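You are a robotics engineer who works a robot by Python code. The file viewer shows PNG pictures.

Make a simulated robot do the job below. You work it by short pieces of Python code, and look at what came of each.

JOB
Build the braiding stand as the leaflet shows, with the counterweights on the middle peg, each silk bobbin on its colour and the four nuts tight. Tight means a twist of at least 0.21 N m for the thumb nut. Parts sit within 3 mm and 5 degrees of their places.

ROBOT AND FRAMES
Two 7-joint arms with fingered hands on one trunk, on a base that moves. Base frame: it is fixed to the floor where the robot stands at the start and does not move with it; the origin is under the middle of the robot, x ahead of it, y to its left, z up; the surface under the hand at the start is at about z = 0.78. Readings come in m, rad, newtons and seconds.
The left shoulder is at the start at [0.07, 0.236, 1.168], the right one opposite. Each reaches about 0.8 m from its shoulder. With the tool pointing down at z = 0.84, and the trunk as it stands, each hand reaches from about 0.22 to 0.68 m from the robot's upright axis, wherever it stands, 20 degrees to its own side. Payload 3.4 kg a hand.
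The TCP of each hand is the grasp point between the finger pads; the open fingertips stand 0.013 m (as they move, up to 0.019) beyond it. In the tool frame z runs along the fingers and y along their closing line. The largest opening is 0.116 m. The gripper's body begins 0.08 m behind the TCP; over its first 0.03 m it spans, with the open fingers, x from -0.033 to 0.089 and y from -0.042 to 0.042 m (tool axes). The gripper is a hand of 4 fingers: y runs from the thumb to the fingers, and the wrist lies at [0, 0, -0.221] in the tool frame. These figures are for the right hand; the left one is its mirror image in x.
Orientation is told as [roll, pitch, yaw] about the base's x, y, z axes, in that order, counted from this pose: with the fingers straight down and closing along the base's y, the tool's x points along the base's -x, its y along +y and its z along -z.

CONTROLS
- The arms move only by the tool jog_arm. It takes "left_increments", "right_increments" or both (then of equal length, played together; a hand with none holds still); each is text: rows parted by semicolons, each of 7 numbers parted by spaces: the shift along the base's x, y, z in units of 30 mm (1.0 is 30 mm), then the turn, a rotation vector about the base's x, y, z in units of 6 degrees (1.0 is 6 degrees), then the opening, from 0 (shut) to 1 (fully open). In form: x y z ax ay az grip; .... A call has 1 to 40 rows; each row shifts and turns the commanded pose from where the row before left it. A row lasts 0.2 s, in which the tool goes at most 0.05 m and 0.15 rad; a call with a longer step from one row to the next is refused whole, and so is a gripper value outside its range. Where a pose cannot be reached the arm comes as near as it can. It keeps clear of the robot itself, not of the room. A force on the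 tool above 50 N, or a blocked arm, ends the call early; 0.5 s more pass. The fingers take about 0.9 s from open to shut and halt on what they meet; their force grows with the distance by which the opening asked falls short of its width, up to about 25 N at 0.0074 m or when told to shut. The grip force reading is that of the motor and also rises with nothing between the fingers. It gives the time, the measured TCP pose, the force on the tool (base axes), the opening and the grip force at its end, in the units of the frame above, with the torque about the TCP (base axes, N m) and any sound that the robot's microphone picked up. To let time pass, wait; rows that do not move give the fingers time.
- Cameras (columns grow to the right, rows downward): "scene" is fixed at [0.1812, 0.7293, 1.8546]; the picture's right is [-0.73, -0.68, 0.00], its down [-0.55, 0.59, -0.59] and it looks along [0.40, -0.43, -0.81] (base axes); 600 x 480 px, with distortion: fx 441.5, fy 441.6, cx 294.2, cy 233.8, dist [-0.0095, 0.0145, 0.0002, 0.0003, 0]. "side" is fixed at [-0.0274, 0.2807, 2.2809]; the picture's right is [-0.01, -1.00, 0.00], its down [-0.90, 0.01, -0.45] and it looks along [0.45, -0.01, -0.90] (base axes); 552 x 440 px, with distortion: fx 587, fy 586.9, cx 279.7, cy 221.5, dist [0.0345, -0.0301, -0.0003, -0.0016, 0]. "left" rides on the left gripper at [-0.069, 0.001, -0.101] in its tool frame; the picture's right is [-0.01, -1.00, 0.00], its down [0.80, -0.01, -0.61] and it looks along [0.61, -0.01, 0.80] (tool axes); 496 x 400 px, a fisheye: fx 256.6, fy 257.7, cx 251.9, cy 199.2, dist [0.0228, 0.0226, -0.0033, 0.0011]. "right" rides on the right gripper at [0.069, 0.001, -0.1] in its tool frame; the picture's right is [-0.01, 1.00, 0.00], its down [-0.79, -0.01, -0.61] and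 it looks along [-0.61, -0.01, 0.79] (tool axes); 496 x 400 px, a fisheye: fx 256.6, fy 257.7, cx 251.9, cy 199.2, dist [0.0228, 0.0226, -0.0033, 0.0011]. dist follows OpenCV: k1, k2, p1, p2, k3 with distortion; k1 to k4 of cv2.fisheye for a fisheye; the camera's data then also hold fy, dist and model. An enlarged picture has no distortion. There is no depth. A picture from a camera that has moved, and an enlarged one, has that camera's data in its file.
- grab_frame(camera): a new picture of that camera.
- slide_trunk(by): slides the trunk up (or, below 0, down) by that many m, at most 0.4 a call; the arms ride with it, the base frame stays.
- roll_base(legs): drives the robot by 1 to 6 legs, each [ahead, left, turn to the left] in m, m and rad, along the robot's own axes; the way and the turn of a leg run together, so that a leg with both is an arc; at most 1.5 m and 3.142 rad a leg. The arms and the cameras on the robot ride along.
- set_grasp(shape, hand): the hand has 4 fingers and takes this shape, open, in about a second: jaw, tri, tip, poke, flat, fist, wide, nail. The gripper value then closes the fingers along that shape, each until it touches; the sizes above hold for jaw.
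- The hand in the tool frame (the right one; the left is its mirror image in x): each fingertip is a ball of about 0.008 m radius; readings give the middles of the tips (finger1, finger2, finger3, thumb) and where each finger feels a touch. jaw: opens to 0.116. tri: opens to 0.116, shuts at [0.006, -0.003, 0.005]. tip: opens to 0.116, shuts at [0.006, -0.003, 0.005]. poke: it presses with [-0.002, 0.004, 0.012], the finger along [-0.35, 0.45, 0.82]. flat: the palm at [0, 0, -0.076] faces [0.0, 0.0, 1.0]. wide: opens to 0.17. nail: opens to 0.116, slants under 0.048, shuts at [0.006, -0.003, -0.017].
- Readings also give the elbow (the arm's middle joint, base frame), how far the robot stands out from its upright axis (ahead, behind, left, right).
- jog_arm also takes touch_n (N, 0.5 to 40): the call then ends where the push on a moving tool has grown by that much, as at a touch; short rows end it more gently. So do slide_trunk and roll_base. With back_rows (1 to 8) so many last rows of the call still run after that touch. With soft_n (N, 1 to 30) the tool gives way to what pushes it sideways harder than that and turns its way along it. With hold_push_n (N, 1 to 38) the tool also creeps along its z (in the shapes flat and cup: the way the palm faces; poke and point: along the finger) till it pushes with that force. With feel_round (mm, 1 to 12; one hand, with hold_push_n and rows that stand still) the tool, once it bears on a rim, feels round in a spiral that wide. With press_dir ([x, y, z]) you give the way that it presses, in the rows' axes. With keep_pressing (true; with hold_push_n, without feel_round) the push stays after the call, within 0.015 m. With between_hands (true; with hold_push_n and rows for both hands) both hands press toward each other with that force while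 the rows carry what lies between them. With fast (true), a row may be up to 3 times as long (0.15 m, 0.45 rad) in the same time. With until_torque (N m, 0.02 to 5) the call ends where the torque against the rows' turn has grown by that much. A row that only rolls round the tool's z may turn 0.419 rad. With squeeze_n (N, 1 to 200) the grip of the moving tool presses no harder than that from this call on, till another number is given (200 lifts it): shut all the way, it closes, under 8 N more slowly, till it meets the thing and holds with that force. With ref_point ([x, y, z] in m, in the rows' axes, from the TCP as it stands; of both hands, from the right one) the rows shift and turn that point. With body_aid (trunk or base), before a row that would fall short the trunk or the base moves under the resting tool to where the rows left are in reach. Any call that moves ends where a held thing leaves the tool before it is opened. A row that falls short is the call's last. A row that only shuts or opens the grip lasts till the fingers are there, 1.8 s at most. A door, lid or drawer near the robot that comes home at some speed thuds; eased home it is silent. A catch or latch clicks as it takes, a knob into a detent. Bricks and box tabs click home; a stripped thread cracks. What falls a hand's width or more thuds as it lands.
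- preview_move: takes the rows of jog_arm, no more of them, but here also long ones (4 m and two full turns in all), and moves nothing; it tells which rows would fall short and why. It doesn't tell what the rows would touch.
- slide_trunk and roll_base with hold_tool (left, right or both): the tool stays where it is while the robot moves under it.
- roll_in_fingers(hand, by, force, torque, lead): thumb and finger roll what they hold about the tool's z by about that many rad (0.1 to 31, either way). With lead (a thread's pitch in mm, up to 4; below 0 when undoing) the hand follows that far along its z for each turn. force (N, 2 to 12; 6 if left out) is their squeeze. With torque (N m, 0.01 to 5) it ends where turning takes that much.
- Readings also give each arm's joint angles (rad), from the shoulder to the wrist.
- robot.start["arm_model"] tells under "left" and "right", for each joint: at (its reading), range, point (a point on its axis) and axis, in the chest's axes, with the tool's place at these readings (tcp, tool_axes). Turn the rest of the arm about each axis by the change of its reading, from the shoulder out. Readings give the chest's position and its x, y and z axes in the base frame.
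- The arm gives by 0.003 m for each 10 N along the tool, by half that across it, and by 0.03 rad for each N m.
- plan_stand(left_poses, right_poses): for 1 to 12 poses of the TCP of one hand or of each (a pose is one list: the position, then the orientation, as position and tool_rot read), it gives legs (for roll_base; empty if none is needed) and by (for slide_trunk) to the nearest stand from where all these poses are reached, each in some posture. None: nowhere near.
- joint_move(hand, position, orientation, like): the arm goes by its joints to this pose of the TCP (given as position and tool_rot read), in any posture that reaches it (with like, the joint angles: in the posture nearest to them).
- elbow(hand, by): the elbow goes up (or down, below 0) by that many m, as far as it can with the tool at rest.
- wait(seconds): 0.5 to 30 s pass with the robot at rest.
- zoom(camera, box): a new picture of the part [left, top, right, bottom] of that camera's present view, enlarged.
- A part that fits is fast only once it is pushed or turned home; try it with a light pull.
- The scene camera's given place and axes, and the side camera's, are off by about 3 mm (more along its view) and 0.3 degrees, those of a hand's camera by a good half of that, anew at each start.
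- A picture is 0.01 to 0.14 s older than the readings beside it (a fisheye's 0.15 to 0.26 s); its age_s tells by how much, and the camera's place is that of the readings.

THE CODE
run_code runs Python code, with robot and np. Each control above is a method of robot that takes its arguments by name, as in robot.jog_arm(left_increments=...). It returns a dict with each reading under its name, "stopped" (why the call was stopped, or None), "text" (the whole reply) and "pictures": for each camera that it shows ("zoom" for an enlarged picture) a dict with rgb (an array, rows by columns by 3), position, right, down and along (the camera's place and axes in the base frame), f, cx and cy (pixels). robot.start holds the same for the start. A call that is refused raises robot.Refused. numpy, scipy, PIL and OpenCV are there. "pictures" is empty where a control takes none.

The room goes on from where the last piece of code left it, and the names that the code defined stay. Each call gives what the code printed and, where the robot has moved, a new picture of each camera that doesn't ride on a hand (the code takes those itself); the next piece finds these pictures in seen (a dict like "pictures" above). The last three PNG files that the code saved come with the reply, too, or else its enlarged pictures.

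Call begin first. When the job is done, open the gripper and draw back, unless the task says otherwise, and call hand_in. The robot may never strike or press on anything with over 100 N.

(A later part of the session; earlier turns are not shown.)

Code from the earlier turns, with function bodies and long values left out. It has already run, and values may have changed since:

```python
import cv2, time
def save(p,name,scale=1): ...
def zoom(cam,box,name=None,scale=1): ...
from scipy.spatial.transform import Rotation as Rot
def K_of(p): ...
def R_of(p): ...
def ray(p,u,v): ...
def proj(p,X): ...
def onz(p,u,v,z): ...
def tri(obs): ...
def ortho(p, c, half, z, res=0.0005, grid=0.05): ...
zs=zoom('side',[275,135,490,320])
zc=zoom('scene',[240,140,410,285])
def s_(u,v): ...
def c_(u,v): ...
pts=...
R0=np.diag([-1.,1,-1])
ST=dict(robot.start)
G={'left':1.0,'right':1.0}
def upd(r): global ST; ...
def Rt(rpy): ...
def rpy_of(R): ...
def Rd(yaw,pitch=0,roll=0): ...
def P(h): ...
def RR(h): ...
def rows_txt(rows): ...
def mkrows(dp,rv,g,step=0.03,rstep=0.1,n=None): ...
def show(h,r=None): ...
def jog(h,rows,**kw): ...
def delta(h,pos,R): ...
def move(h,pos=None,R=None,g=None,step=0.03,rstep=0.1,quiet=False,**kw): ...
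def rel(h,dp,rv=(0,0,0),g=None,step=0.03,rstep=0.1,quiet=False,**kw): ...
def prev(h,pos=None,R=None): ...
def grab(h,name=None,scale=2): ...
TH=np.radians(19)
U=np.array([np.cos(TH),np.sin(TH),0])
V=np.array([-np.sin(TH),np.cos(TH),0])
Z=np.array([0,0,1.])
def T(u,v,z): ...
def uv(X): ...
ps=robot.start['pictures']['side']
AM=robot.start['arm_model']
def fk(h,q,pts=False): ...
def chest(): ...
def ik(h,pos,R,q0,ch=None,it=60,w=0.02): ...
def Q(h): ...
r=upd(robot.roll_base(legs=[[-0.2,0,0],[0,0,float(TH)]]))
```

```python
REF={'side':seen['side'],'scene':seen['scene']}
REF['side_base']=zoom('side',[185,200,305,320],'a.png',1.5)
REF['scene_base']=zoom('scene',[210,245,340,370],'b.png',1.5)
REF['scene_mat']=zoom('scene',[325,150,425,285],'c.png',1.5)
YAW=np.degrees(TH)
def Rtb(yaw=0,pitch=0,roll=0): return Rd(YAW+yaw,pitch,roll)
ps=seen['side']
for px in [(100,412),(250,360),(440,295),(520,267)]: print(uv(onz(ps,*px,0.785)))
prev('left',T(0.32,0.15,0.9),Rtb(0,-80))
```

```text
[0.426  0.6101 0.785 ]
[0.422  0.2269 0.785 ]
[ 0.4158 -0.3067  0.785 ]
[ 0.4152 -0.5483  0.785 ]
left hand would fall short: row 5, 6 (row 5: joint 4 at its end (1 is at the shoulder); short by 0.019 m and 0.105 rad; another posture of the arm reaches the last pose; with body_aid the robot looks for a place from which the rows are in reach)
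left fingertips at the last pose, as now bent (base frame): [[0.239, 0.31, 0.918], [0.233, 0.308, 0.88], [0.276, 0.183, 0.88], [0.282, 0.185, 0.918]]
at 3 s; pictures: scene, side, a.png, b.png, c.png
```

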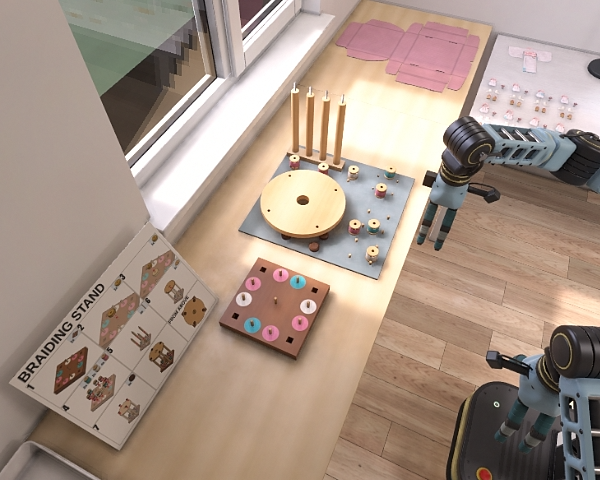

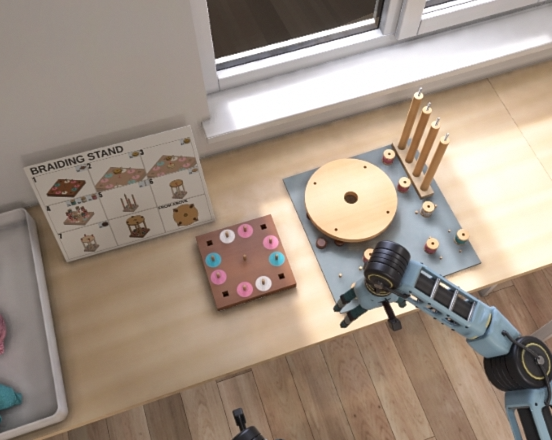

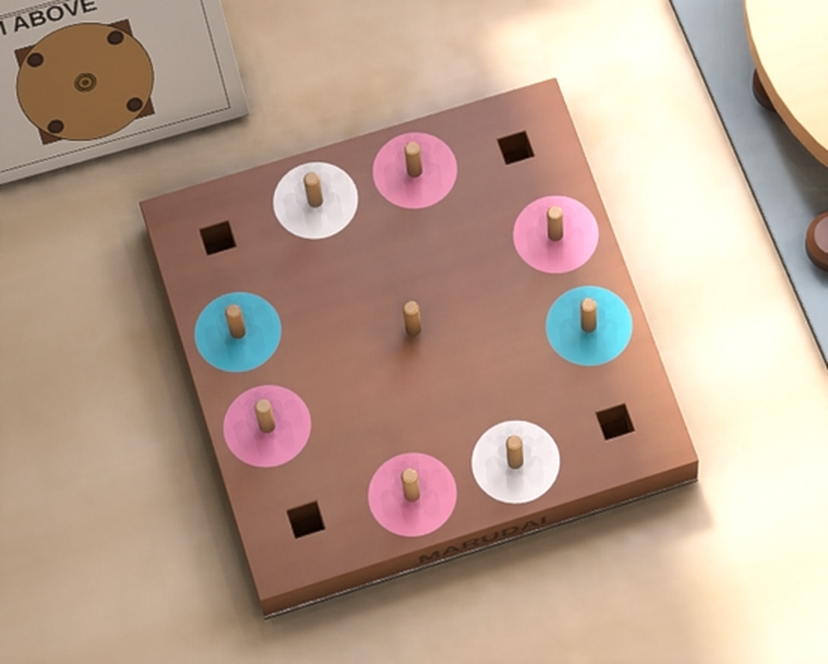

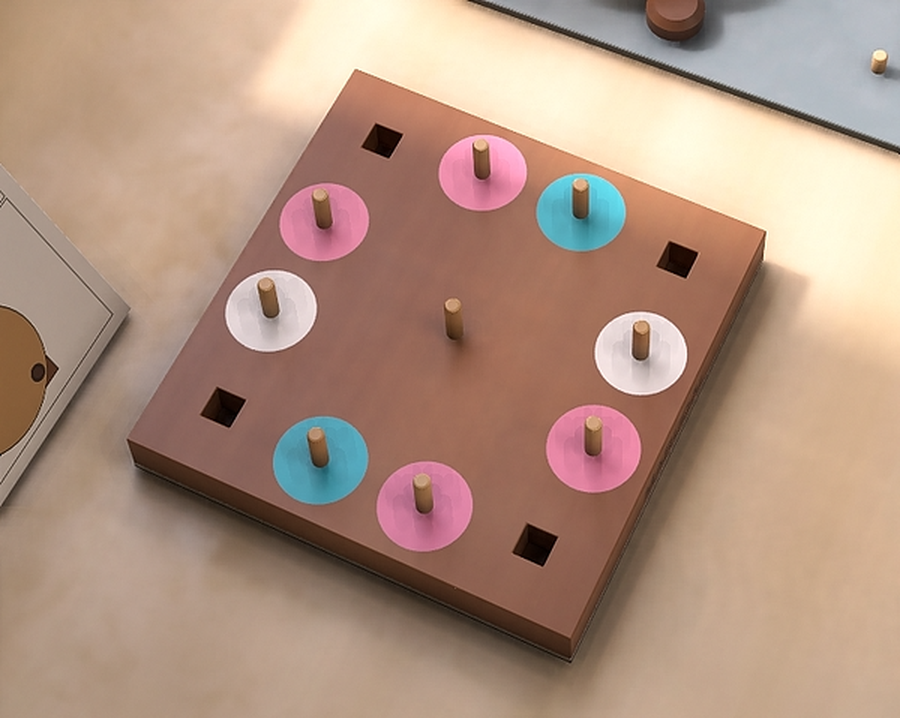

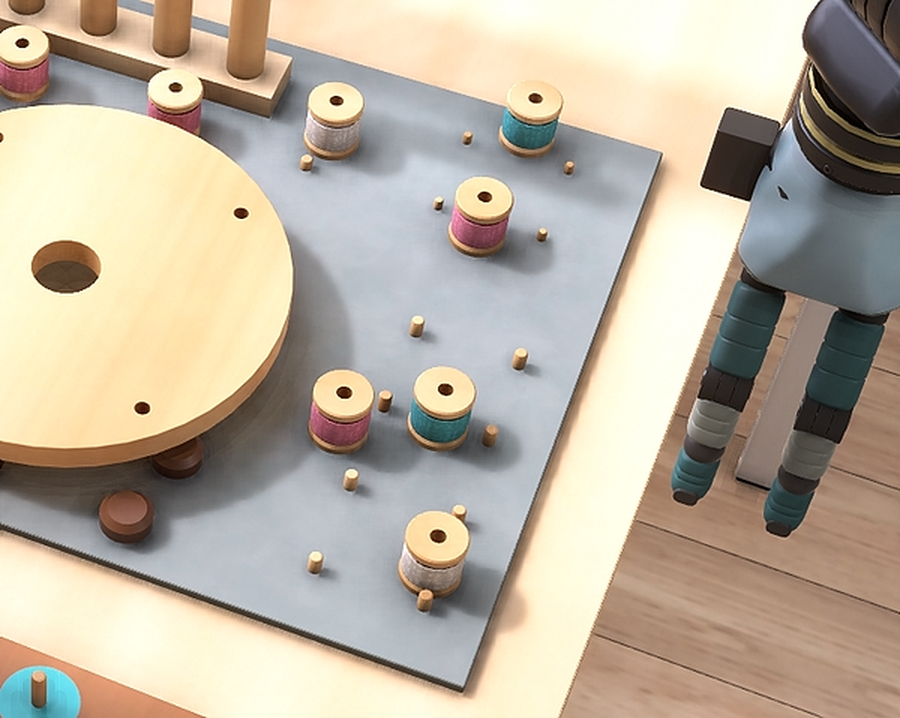

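```python
move('right',T(0.25,-0.25,1.05))
move('left',T(0.25,0.25,1.0),Rtb(0,-20))
prev('left',T(0.35,0.1,0.85),Rtb(-15,-80))
```

```text
right t=5.9 p [ 0.316  -0.1584  1.0461] rpy [-0.1  0.1 18.7] F [-0.7, -0.7, -0.3] M [0.01, 0.0, 0.02] gap 0.1158 gf 0.1 | stop: None
left t=7.5 p [0.1537 0.318  0.9945] rpy [  0.  -19.7  18.9] F [0.3, 0.1, -0.3] M [0.01, 0.01, 0.03] gap 0.1159 gf 0.1 | stop: None
left hand would fall short: row 5, 6, 7, 8 (row 5: joint 3, 5 at its end (1 is at the shoulder); short by 0.004 m and 0.017 rad; another posture of the arm reaches the last pose; with body_aid the robot looks for a place from which the rows are in reach)
left fingertips at the last pose, as now bent (base frame): [[0.302, 0.274, 0.872], [0.296, 0.274, 0.835], [0.305, 0.142, 0.835], [0.312, 0.143, 0.873]]
at 8 s; pictures: scene, side
```

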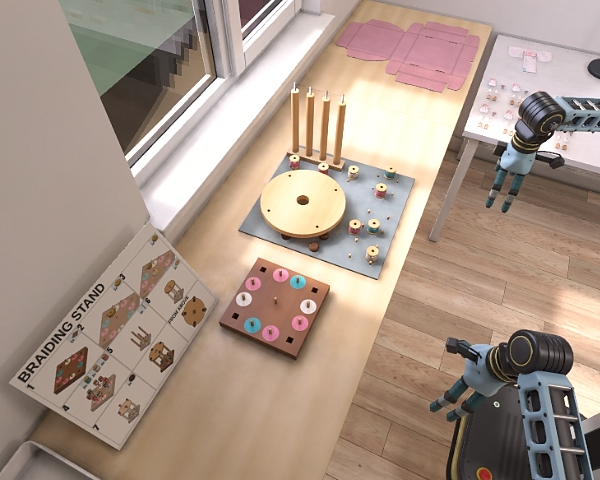

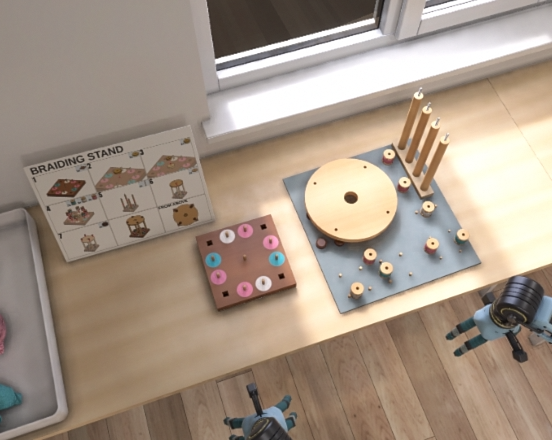

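```python
print(Q('left'),Q('right'),ST['chest position'])
rng=np.random.default_rng(0)
def iksols(h,pos,R,n=30,ch=None):
    rg=np.array(AM[h]['range']); out=[]
    for i in range(n):
        q0=Q(h) if i==0 else rng.uniform(rg[:,0],rg[:,1])*0.8+0.2*rg.mean(1)
        q,e,el=ik(h,pos,R,q0,ch)
        if e<1e-3:
            mar=np.min(np.minimum(q-rg[:,0],rg[:,1]-q)); out.append((np.abs(q-Q(h)).sum(),mar,q,el))
    out.sort(key=lambda s:s[0]); return out
for s in iksols('left',T(0.35,0.05,0.78),Rtb(-15,-90))[:12]: print('%.2f %.2f'%s[:2],np.round(s[2],2),uv(s[3]))
```

```text
[ 1.47   1.049 -1.318  2.269 -1.829  1.604 -0.377] [ 1.777  1.204 -1.485  1.878 -1.414  1.812  2.267] [-0.1984, 0.0006, 1.1632]
8.06 0.66 [ 0.47  0.26 -1.39  1.26  1.8   0.93  0.52] [0.0073 0.3434 0.9235]
8.18 0.36 [ 0.21  0.16 -0.98  1.27 -1.7  -0.69 -2.64] [-0.0476  0.3199  0.899 ]
8.36 0.66 [ 0.73  0.26 -1.78  1.27  2.09  1.15  0.62] [0.0566 0.3427 0.9569]
8.38 0.42 [ 0.09  0.07 -0.78  1.27 -1.94 -0.56 -2.59] [-0.0735  0.298   0.8925]
8.38 0.42 [ 0.09  0.06 -0.78  1.27 -1.94 -0.56 -2.58] [-0.0739  0.2976  0.8925]
8.41 0.42 [ 0.09  0.06 -0.77  1.27 -1.96 -0.55 -2.58] [-0.0752  0.2963  0.8923]
8.47 0.44 [ 0.07  0.04 -0.74  1.27 -2.   -0.53 -2.56] [-0.0787  0.2926  0.8918]
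8.98 0.55 [ 0.87  0.22 -1.99  1.26 -0.89 -1.25 -2.45] [0.081  0.3323 0.9783]
9.23 0.41 [ 0.97  0.16 -2.15  1.26 -0.76 -1.33 -2.38] [0.0968 0.3198 0.9952]
9.23 0.41 [ 0.97  0.16 -2.15  1.27 -0.76 -1.33 -2.37] [0.0972 0.3195 0.9956]
9.25 0.40 [ 0.97  0.16 -2.16  1.26 -0.75 -1.33 -2.37] [0.0981 0.3185 0.9967]
9.44 0.01 [-0.09 -0.21 -0.37  1.27 -2.85 -0.35 -2.08] [-0.1163  0.2323  0.8971]
at 8 s; pictures: none, as the robot has not moved
```

```python
def Rzx(z,x):
    z=np.array(z,float); z/=np.linalg.norm(z); x=np.array(x,float); x-=z*(x@z); x/=np.linalg.norm(x); return np.stack([x,np.cross(z,x),z],1)
Rl=Rzx(U,-V)
for s in iksols('left',T(0.33,0.05,0.83),Rl)[:5]: print('%.2f %.2f'%s[:2],np.round(s[2],2),uv(s[3]))
prev('left',T(0.33,0.05,0.83),Rl)
```

```text
7.44 0.60 [ 0.54  0.2  -1.49  1.42 -1.06 -1.33 -1.31] [0.0236 0.3252 0.9302]
7.61 0.59 [ 0.65  0.2  -1.63  1.42 -0.94 -1.42 -1.25] [0.0452 0.3253 0.9449]
7.82 0.19 [-0.13 -0.21 -0.59  1.42 -2.01 -0.63 -1.34] [-0.1302  0.2268  0.8988]
7.84 0.49 [ 0.79  0.18 -1.81  1.42 -0.79 -1.51 -1.17] [0.0714 0.3201 0.9669]
8.10 0.40 [ 0.95  0.12 -2.01  1.42 -0.61 -1.61 -1.06] [0.0965 0.3072 0.9937]
left hand would fall short: row 7, 8, 9, 10, 11, 12, 13, 14 (row 7: joint 5 at its end (1 is at the shoulder); short by 0.014 m and 0.087 rad; another posture of the arm reaches the last pose; with body_aid the robot looks for a place from which the rows are in reach)
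left fingertips at the last pose, as now bent (base frame): [[0.294, 0.173, 0.768], [0.306, 0.137, 0.768], [0.307, 0.137, 0.9], [0.294, 0.173, 0.9]]
at 8 s; pictures: scene, side
```

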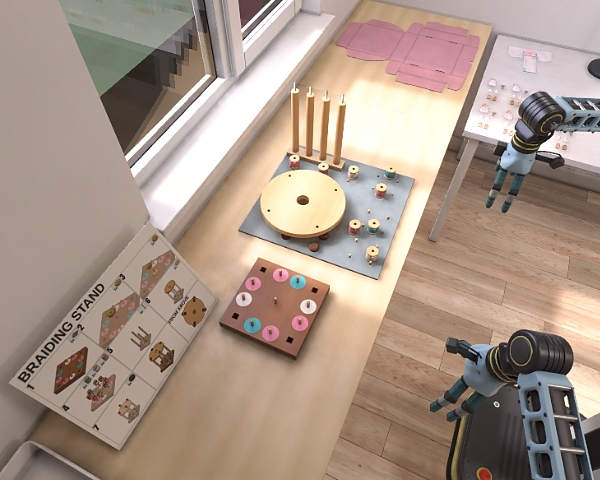

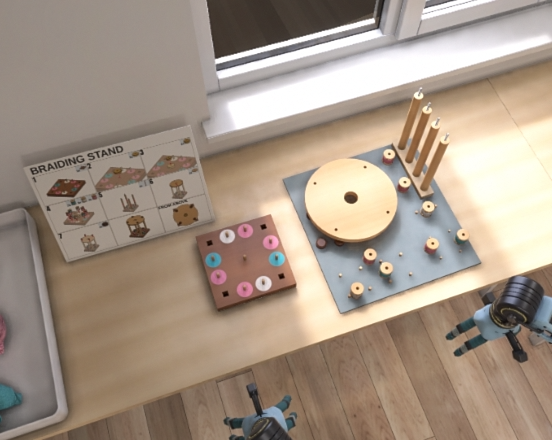

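```python
def jm(h,pos,R,like=None):
    kw=dict(hand=h,position=[float(x) for x in pos],orientation=[float(x) for x in rpy_of(R)])
    if like is not None: kw['like']=[float(x) for x in like]
    r=upd(robot.joint_move(**kw)); show(h); print(Q(h),'elbow',uv(ST[h+'_elbow'])); return r
q,e,el=ik('left',T(0.32,0.12,1.0),Rl,[0.54,0.2,-1.49,1.42,-1.06,-1.33,-1.31]); print(q,e)
jm('left',T(0.32,0.12,1.0),Rl,q)
prev('left',T(0.34,0.0,0.82),Rl)
```

```text
[ 0.6358  0.5407 -1.3028  2.147  -0.7793 -1.4268 -1.7456] 4.470555078565786e-06
left t=11.8 p [0.2643 0.2175 0.9986] rpy [-90.1  -0.1 108.8] F [1.1, 0.4, -0.7] M [0.01, 0.02, -0.03] gap 0.116 gf 0.0 | stop: None
[ 1.339  0.508 -1.951  2.157 -0.41  -1.751 -1.286] elbow [0.1245 0.4105 1.0979]
every row is in reach
left fingertips at the last pose, as now bent (base frame): [[0.319, 0.13, 0.755], [0.331, 0.094, 0.755], [0.332, 0.095, 0.887], [0.319, 0.131, 0.887]]
at 12 s; pictures: scene, side
```

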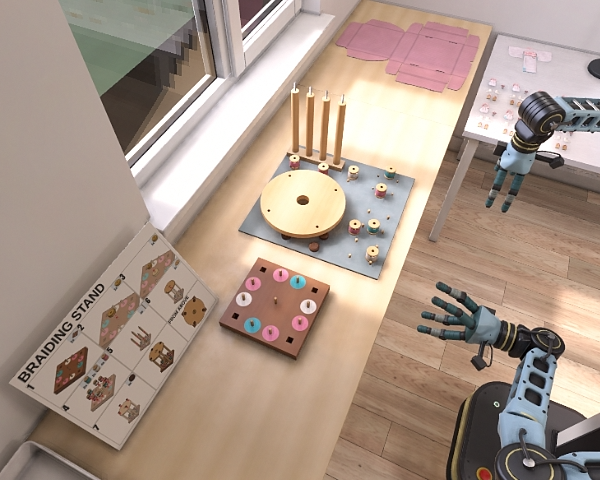

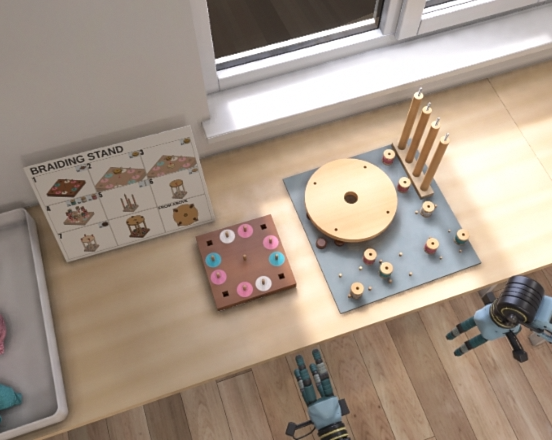

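```python
move('left',T(0.34,-0.02,0.825),Rl)
p=grab('left','a.png')
def zoomat(cam,X,half,name=None,scale=1.5,p=None):
    p=p or (grab(cam) if cam in('left','right') else REF[cam])
    c=proj(p,X)[0]; H,W=p['rgb'].shape[:2]; hx=half; hy=half*H/W
    x0=np.clip(c[0]-hx,0,W-2*hx); y0=np.clip(c[1]-hy,0,H-2*hy)
    return zoom(cam,[x0,y0,x0+2*hx,y0+2*hy],name,scale)
LOW1=zoomat('left',T(0.745,-0.18,0.81),75,'b.png',2.2,p)
```

```text
left t=14.2 p [0.3252 0.0927 0.8268] rpy [-90.    0.1 109.1] F [0.8, -0.8, 0.1] M [-0.01, -0.02, -0.01] gap 0.116 gf 0.1 | stop: None
at 14 s; pictures: scene, side, a.png, b.png
```

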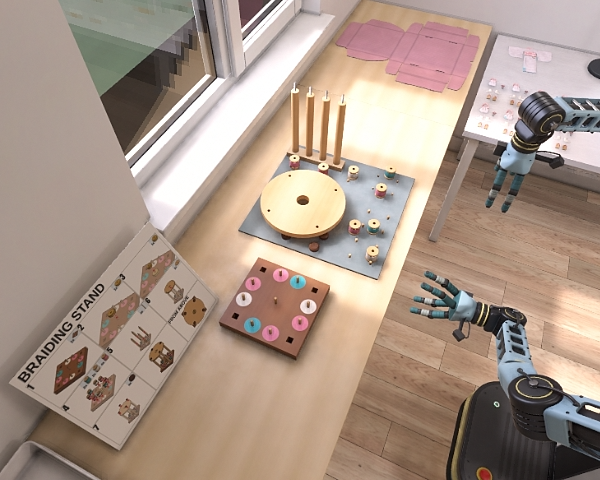

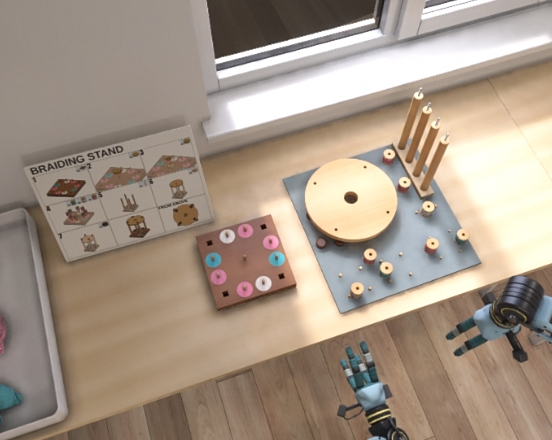

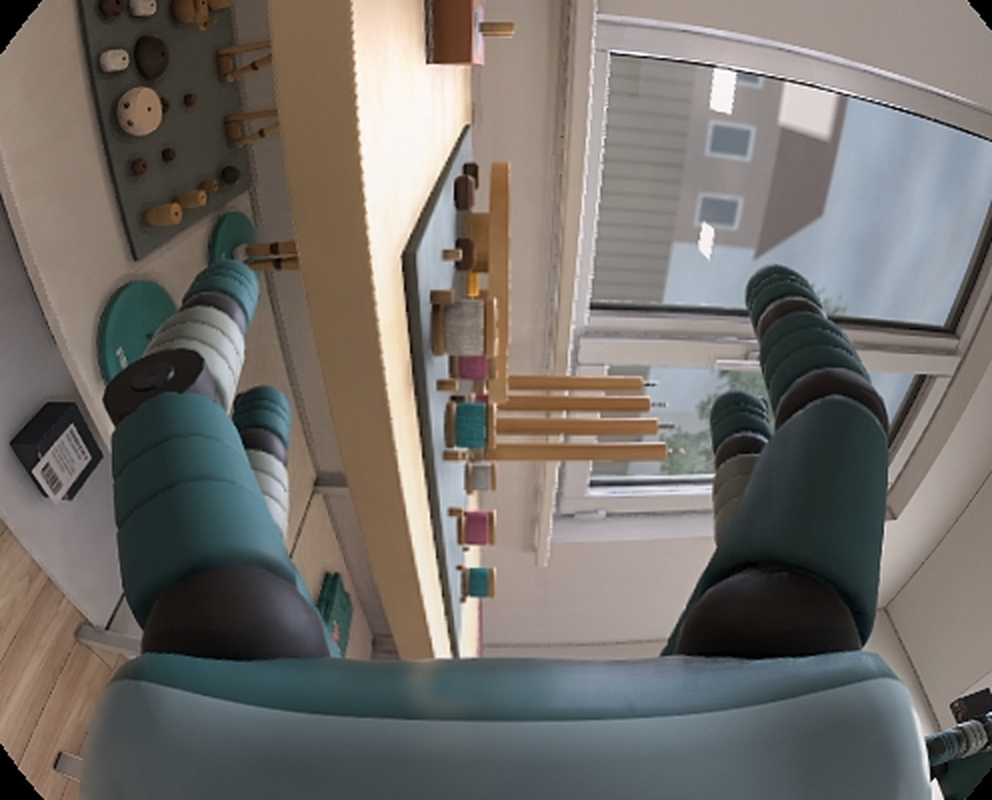

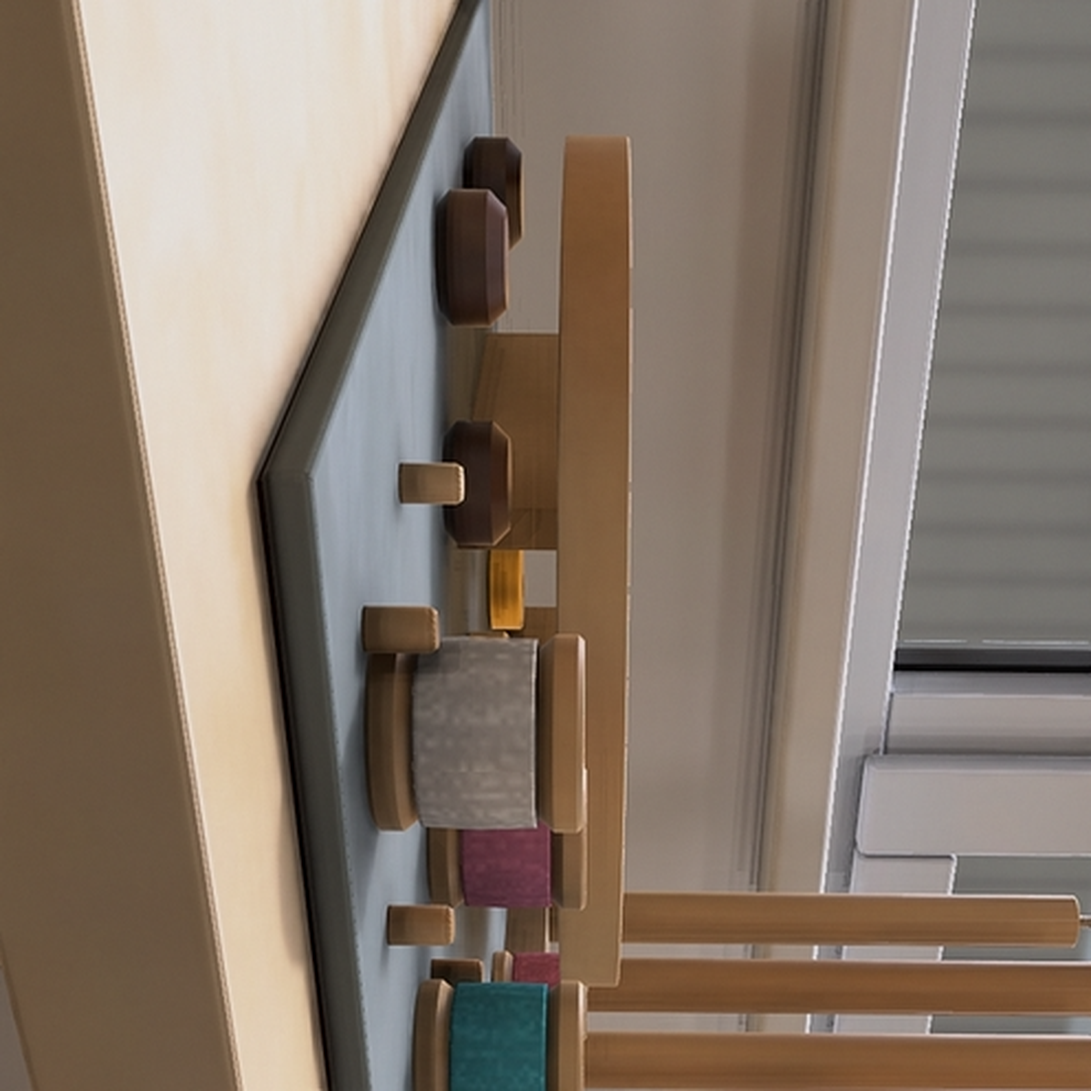

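```python
print('white table leg',uv(onz(seen['scene'],433,239,0)))
LOWp1=p
r=upd(robot.roll_base(legs=[[0,-0.2,0]])); print(r['robot x, y, heading'],r['stands out'],r['stopped'])
Rl2=Rot.from_rotvec(Z*np.radians(20)).as_matrix()@Rl
prev('left',T(0.35,-0.2,0.82),Rl2)
move('left',T(0.35,-0.2,0.82),Rl2)
p=grab('left','a.png'); LOWp2=p
LOW2=zoomat('left',T(0.745,-0.18,0.81),75,'b.png',2.2,p)
```

```text
white table leg [ 0.2948 -0.8766  0.    ]
[-0.1345, -0.1939, 0.33] [0.543, 0.263, 0.294, 0.548] None
left hand would fall short: row 3 (row 3: the arm would meet the robot's body; short by 0.006 m and 0.122 rad; the last pose is in reach with the trunk moved by -0.1 m; with body_aid the robot looks for a place from which the rows are in reach)
left fingertips at the last pose, as now bent (base frame): [[0.388, -0.06, 0.755], [0.412, -0.089, 0.755], [0.412, -0.089, 0.887], [0.389, -0.06, 0.887]]
left t=17.6 p [ 0.3926 -0.0858  0.8228] rpy [-90.    0.1 120.3] F [-0.1, -0.1, -0.1] M [0.0, 0.01, -0.02] gap 0.116 gf 0.0 | stop: None
at 18 s; pictures: scene, side, a.png, b.png
```

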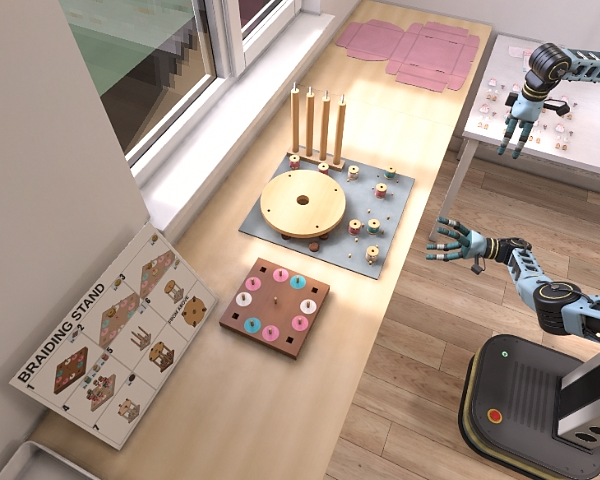

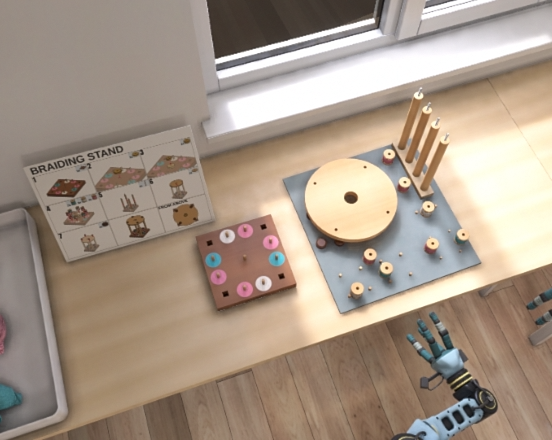

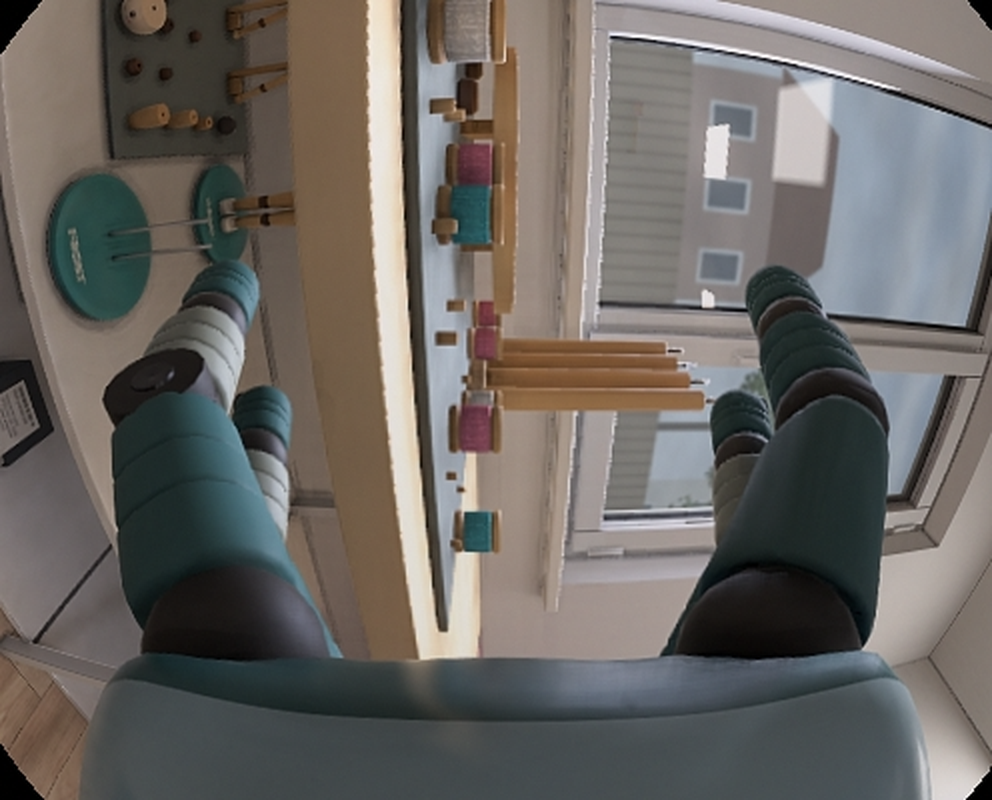

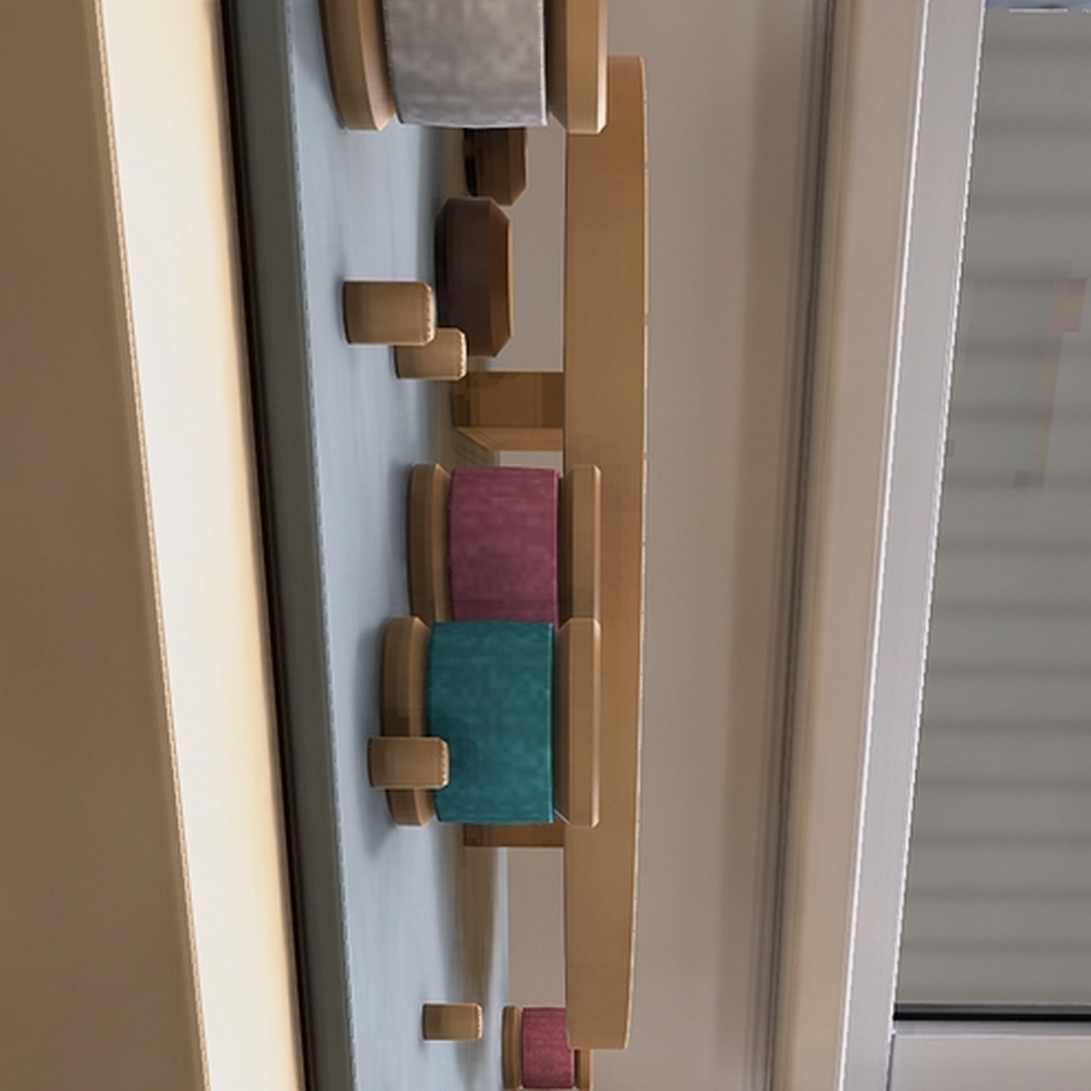

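```python
move('left',T(0.33,-0.15,0.95),Rl)
p=grab('right','a.png')
for sh in ['tri','tip','nail','jaw']:
    r=upd(robot.set_grasp(shape=sh,hand='left')); G['left']=1.0
    print(sh,1.0,r['left_finger_gap'],np.array(r['left_fingertips']).ravel())
    for g in [0.85,0.45,0.3,0.15,0.0]:
        r=jog('left',[[0,0,0,0,0,0,g]]); print(sh,g,r['left_finger_gap'],np.array(r['left_fingertips']).ravel())
    jog('left',[[0,0,0,0,0,0,1.0]])
```

```text
left t=19.1 p [ 0.3637 -0.0335  0.9503] rpy [-89.7  -0.2 109.2] F [0.1, 0.3, 0.2] M [-0.02, 0.01, 0.01] gap 0.116 gf 0.1 | stop: None
tri 1.0 0.116 [-0.0193  0.0663  0.0053  0.0195  0.0662  0.005   0.0193 -0.0659  0.0048 -0.0184 -0.0663  0.0047]
tri 0.85 0.0998 [-0.0186  0.0549  0.0064  0.019   0.0555  0.0059  0.0192 -0.056   0.0051 -0.0191 -0.0558  0.0055]
tri 0.45 0.0509 [-0.0194  0.0328  0.0052  0.02    0.033   0.005   0.0193 -0.0334  0.004  -0.0189 -0.034   0.0054]
tri 0.3 0.0325 [-0.0186  0.0244  0.0057  0.0192  0.0242  0.0053  0.0184 -0.0234  0.0048 -0.0196 -0.0248  0.0042]
tri 0.15 0.0169 [-0.019   0.0153  0.004   0.0199  0.0153  0.0042  0.0193 -0.0154  0.0038 -0.0197 -0.0154  0.0051]
tri 0.0 0.0 [-0.0191  0.0063  0.0037  0.0184  0.0045  0.0041  0.0188 -0.0053  0.0035 -0.0187 -0.0038  0.0042]
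tip 1.0 0.1147 [-0.0183  0.065   0.0034  0.0184  0.0665  0.0049  0.0184 -0.066   0.005  -0.0189 -0.0664  0.0053]
tip 0.85 0.0986 [-0.0194  0.0554  0.0049  0.0189  0.0551  0.0051  0.019  -0.0549  0.0056 -0.0188 -0.0558  0.0051]
tip 0.45 0.0514 [-0.0189  0.0331  0.0043  0.0192  0.0349  0.0047  0.0193 -0.0334  0.0052 -0.0191 -0.0343  0.0054]
tip 0.3 0.0345 [-0.0188  0.0251  0.0042  0.0189  0.0253  0.0042  0.0189 -0.0248  0.005  -0.0185 -0.0249  0.0046]
tip 0.15 0.0171 [-0.0188  0.0154  0.0044  0.0191  0.0164  0.0042  0.0193 -0.0163  0.0034 -0.0186 -0.0164  0.005 ]
tip 0.0 0.0003 [-0.0189  0.0072  0.0058  0.0185  0.0068  0.0046  0.0192 -0.0048  0.0044 -0.0194 -0.0039  0.0054]
nail 1.0 0.1158 [-0.0188  0.0666  0.0052  0.0187  0.0651  0.0051  0.0192 -0.0647  0.0052 -0.0192 -0.0656  0.0046]
nail 0.85 0.0966 [-0.0192  0.0516  0.0067  0.0191  0.0516  0.0063  0.0188 -0.0514  0.0055 -0.0194 -0.053   0.0065]
nail 0.45 0.0518 [-0.018   0.0307 -0.0112  0.0191  0.0309 -0.0114  0.0188 -0.0297 -0.011  -0.0186 -0.0324 -0.0109]
nail 0.3 0.0328 [-0.0185  0.0243 -0.0174  0.0193  0.024  -0.0165  0.0196 -0.0236 -0.0174 -0.0193 -0.0248 -0.0179]
nail 0.15 0.0168 [-0.0186  0.0143 -0.0191  0.0189  0.014  -0.0194  0.0193 -0.0136 -0.0196 -0.0192 -0.0151 -0.0185]
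nail 0.0 0.0002 [-0.0196  0.0048 -0.0192  0.0181  0.0051 -0.0187  0.0186 -0.0051 -0.0188 -0.0194 -0.005  -0.0197]
jaw 1.0 0.1162 [-0.0186  0.0669  0.0046  0.0189  0.066   0.0055  0.0189 -0.0663  0.005  -0.0186 -0.0654  0.0053]
jaw 0.85 0.097 [-0.019   0.0564  0.0053  0.0184  0.0572  0.0045  0.0181 -0.0567  0.004  -0.0188 -0.0572  0.0043]
jaw 0.45 0.0508 [-0.0196  0.0332  0.0048  0.0194  0.0329  0.0048  0.0189 -0.0338  0.0055 -0.019  -0.0334  0.0043]
jaw 0.3 0.0337 [-0.0193  0.0252  0.0047  0.0187  0.0239  0.0031  0.0191 -0.0243  0.0037 -0.0193 -0.0245  0.0052]
jaw 0.15 0.0148 [-0.019   0.0078  0.0011  0.0187  0.0074  0.0009  0.0187 -0.0085  0.0012 -0.0191 -0.0109  0.0027]
jaw 0.0 0.0 [-0.0195  0.0054  0.0044  0.0193  0.0049  0.0042  0.0184 -0.0062  0.0042 -0.0193 -0.0037  0.0036]
at 55 s; pictures: scene, side, a.png
```

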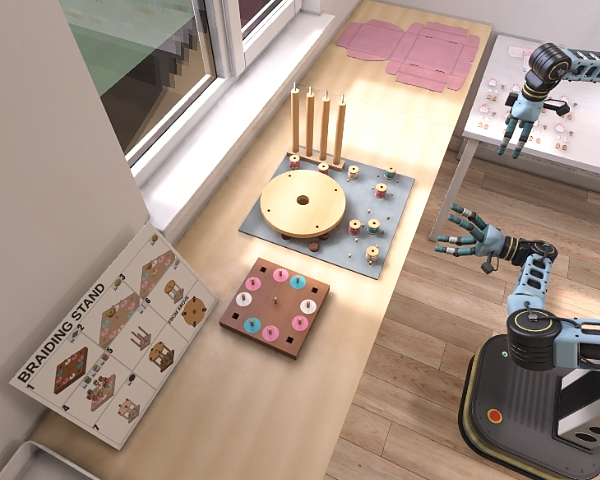

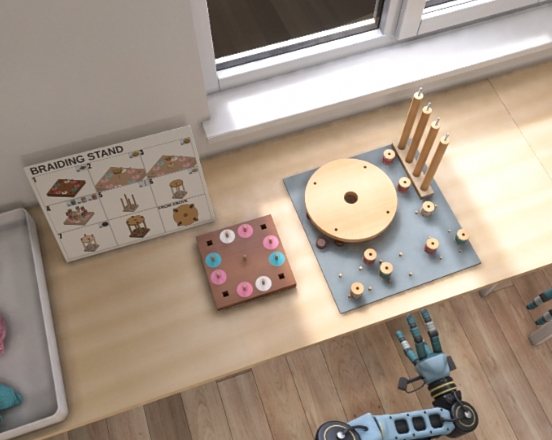

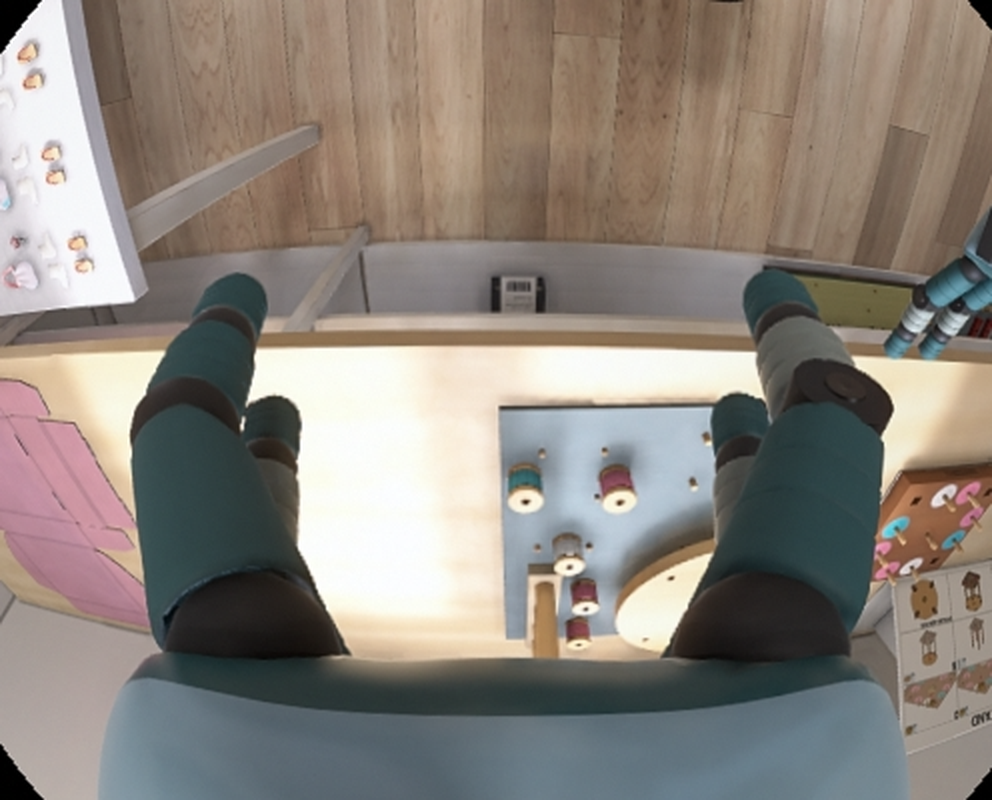

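```python
print('bench leg foot',uv(onz(p,367/2,226/2,0)))
for zz in [0.1,0.15,0.2]: print(zz,uv(onz(p,600/2,244/2,zz)),uv(onz(LOWp1,60/2,330/2,zz)),uv(onz(LOWp2,20/2,635/2,zz)))
rel('right',[0,0,0],Z*np.pi,rstep=0.3); print(Q('right'))
move('left',T(0.3,0.05,1.03),Rl)
q,e,el=ik('left',T(0.27,0.1,1.0),Rtb(),[1.47,1.049,-1.318,2.269,-1.829,1.604,-0.377]); print(q,e,uv(el))
jm('left',T(0.27,0.1,1.0),Rtb(),q)
```

```text
bench leg foot [ 0.5414 -0.7714  0.    ]
0.1 [ 0.56   -0.2447  0.1   ] [ 0.8183 -0.2607  0.1   ] [ 0.5423 -0.7104  0.1   ]
0.15 [ 0.5418 -0.2545  0.15  ] [ 0.7783 -0.2393  0.15  ] [ 0.5209 -0.6724  0.15  ]
0.2 [ 0.5236 -0.2644  0.2   ] [ 0.7383 -0.2178  0.2   ] [ 0.4995 -0.6344  0.2   ]
right t=58.4 p [ 0.3803 -0.3444  1.0463] rpy [  -0.3   -0.2 -161.3] F [-0.4, 0.0, 0.7] M [0.02, 0.0, 0.01] gap 0.1158 gf 0.2 | stop: None
[ 1.627  1.203 -1.328  1.888 -1.454  1.841 -0.86 ]
left t=60.6 p [0.2637 0.1439 1.0272] rpy [-89.9  -0.1 108.7] F [-0.9, 0.1, -0.9] M [-0.01, 0.02, -0.04] gap 0.1159 gf 0.1 | stop: None
[ 1.5048  0.9679 -1.3332  1.8442 -1.5564  1.7566 -0.6985] 2.2778850204157576e-05 [0.0563 0.3099 1.165 ]
left t=64.2 p [0.2225 0.1832 1.0007] rpy [ 0.   0.2 19. ] F [0.4, 0.2, -1.6] M [0.0, 0.04, -0.02] gap 0.1159 gf 0.0 | stop: None
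[ 1.534  0.979 -1.346  1.861 -1.536  1.763 -0.688] elbow [0.0542 0.3123 1.1657]
at 64 s; pictures: scene, side
```

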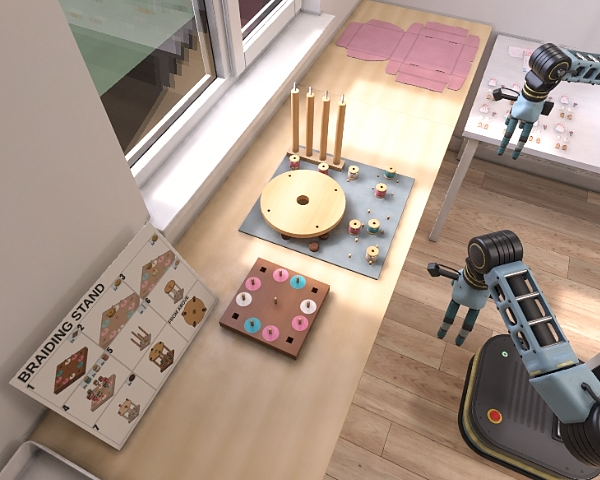

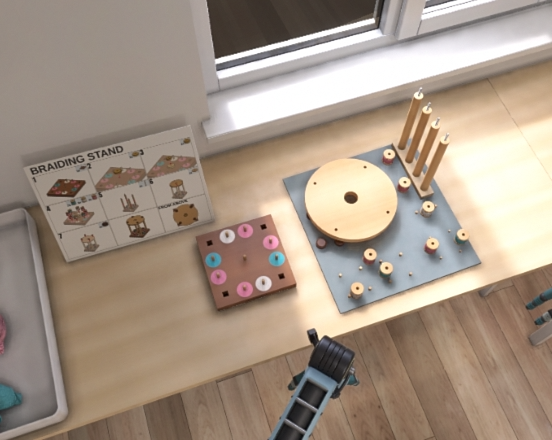

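```python
def robuv():
    x,y,hd=ST['robot x, y, heading']; return np.r_[uv([x,y,0])[:2],np.degrees(hd)-YAW]
def drive(u,v,hd=0,**kw):
    x,y,h0=ST['robot x, y, heading']; d=T(u,v,0)[:2]-[x,y]; c,s=np.cos(h0),np.sin(h0)
    legs=[[float(c*d[0]+s*d[1]),float(-s*d[0]+c*d[1]),0.0]]
    dh=float(np.radians(hd+YAW)-h0)
    if abs(dh)>0.01: legs.append([0,0,dh])
    r=upd(robot.roll_base(legs=legs,**kw)); print('robot',robuv(),r['stopped']); return r
def wait(s=0.5): return upd(robot.wait(seconds=s))
move('right',T(0.16,-0.36,1.02),Rtb(180)); move('left',T(0.18,0.1,1.02),Rtb())
drive(-0.1,0.15); drive(0.19,0.15)
print(ST['stands out'],uv(P('left')),uv(P('right')))
```

```text
right t=66.3 p [ 0.2673 -0.2895  1.0191] rpy [   0.2    0.1 -160.8] F [0.5, 0.1, 0.3] M [-0.03, 0.0, 0.01] gap 0.1158 gf 0.0 | stop: None
left t=68.4 p [0.1375 0.1521 1.0199] rpy [ 0.1  0.2 19. ] F [0.2, -0.7, -0.4] M [-0.01, -0.03, 0.01] gap 0.1159 gf 0.2 | stop: None
robot [-0.0971  0.1548 -0.6081] None
robot [ 0.1826  0.147  -0.207 ] None
[0.464, 0.263, 0.546, 0.546] [0.5526 0.3845 1.0208] [ 0.5313 -0.0759  1.0201]
at 74 s; pictures: scene, side
```

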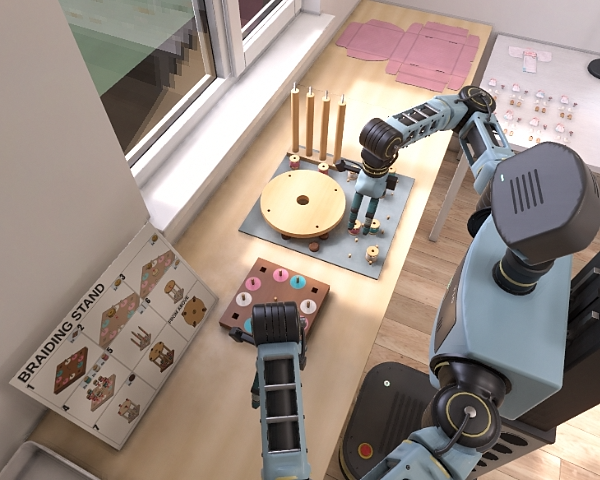

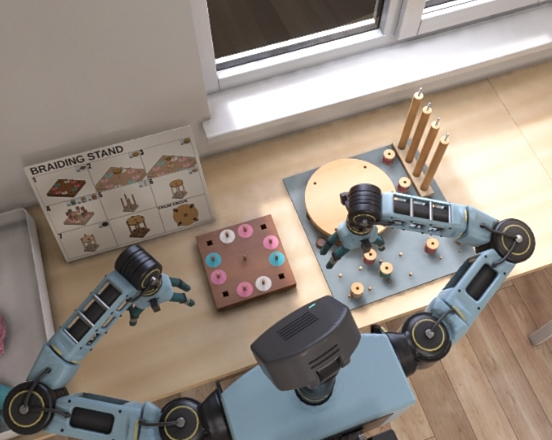

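```python
sb,cb=REF['side_base'],REF['scene_base']
def s_(u,v): return (sb,(u+.5)/1.5-.5,(v+.5)/1.5-.5)
def c_(u,v): return (cb,(u+.5)/1.5-.5,(v+.5)/1.5-.5)
cs={'pinkFR':[s_(415,170),c_(324,221)],'whiteF':[s_(316,200),c_(271,310)],'tealL':[s_(238,331),c_(321,459)],'pinkL':[s_(267,426),c_(425,505)],'pinkN':[s_(412,493),c_(594,448)],'whiteN':[s_(516,461),c_(641,352)],'tealR':[s_(589,325),c_(581,212)],'pinkR':[s_(556,234),c_(483,172)]}
C0={k:tri(o)[0] for k,o in cs.items()}
for k in C0: print(k,uv(C0[k]))
BC=np.mean(list(C0.values()),0); print(uv(BC))
def goto(h,pos,R=None,g=None,tol=0.0007,**kw):
    r=move(h,pos,R,g,quiet=True,**kw)
    for i in range(2):
        if r['stopped']: break
        dp,rv=delta(h,pos,R)
        if np.linalg.norm(dp)<tol and np.linalg.norm(rv)<0.005: break
        if np.linalg.norm(dp)>0.02: print('far short'); break
        r=move(h,pos,R,g,quiet=True)
    show(h); return r
def boxat(p,Xs,pad=4):
    c=proj(p,Xs); H,W=p['rgb'].shape[:2]
    lo=np.maximum(c.min(0)-pad,0); hi=np.minimum(c.max(0)+pad,[W-1,H-1]); return [lo[0],lo[1],hi[0],hi[1]]
def ring(c,r,n=16): a=np.linspace(0,2*np.pi,n,endpoint=False); return np.array(c)+r*np.stack([np.cos(a),np.sin(a),0*a],1)
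def look(h,Xs,name=None,scale=1.5,pad=4):
    p=grab(h); z=zoom(h,boxat(p,Xs,pad),name,scale); z['hand']=h; z['tcp']=P(h); z['Rt']=RR(h); z['full']=p; return z
VIEWS=[]
for i,(yaw,z) in enumerate([(0,0.98),(-70,0.96),(70,0.96)]):
    goto('left',[BC[0],BC[1],z],Rtb(yaw),rstep=0.14); wait()
    VIEWS.append(look('left',ring(BC,0.125),'abc'[i]+'.png'))
    print(Q('left'))
```

```text
pinkFR [0.7562 0.1285 0.8149]
whiteF [0.7571 0.1801 0.8146]
tealL [0.7017 0.2372 0.8168]
pinkL [0.6498 0.2383 0.8173]
pinkN [0.5935 0.1836 0.8178]
whiteN [0.5928 0.1315 0.8168]
tealR [0.6476 0.075  0.8154]
pinkR [0.6992 0.0739 0.8152]
[0.6747 0.156  0.8161]
left t=78.3 p [0.5868 0.3672 0.9807] rpy [ 0.2 -0.2 19. ] F [-0.7, 0.3, 0.5] M [0.02, -0.01, 0.01] gap 0.1159 gf 0.1 | stop: None
[ 1.541  0.229 -1.408  1.401 -1.63   1.719 -0.407]
left t=82.3 p [0.5881 0.3685 0.959 ] rpy [ -0.2   0.  -51. ] F [-0.2, -0.2, -1.1] M [0.06, 0.02, 0.05] gap 0.1159 gf 0.0 | stop: None
[ 1.525  0.239 -1.45   1.403 -1.634  1.672 -1.634]
left t=87.9 p [0.5872 0.3669 0.9605] rpy [ 0.1 -0.2 89.2] F [1.1, 0.7, 0.1] M [0.02, -0.01, -0.01] gap 0.1159 gf 0.1 | stop: None
[ 1.496  0.234 -1.414  1.407 -1.669  1.696  0.812]
at 88 s; pictures: scene, side, a.png, b.png, c.png
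```

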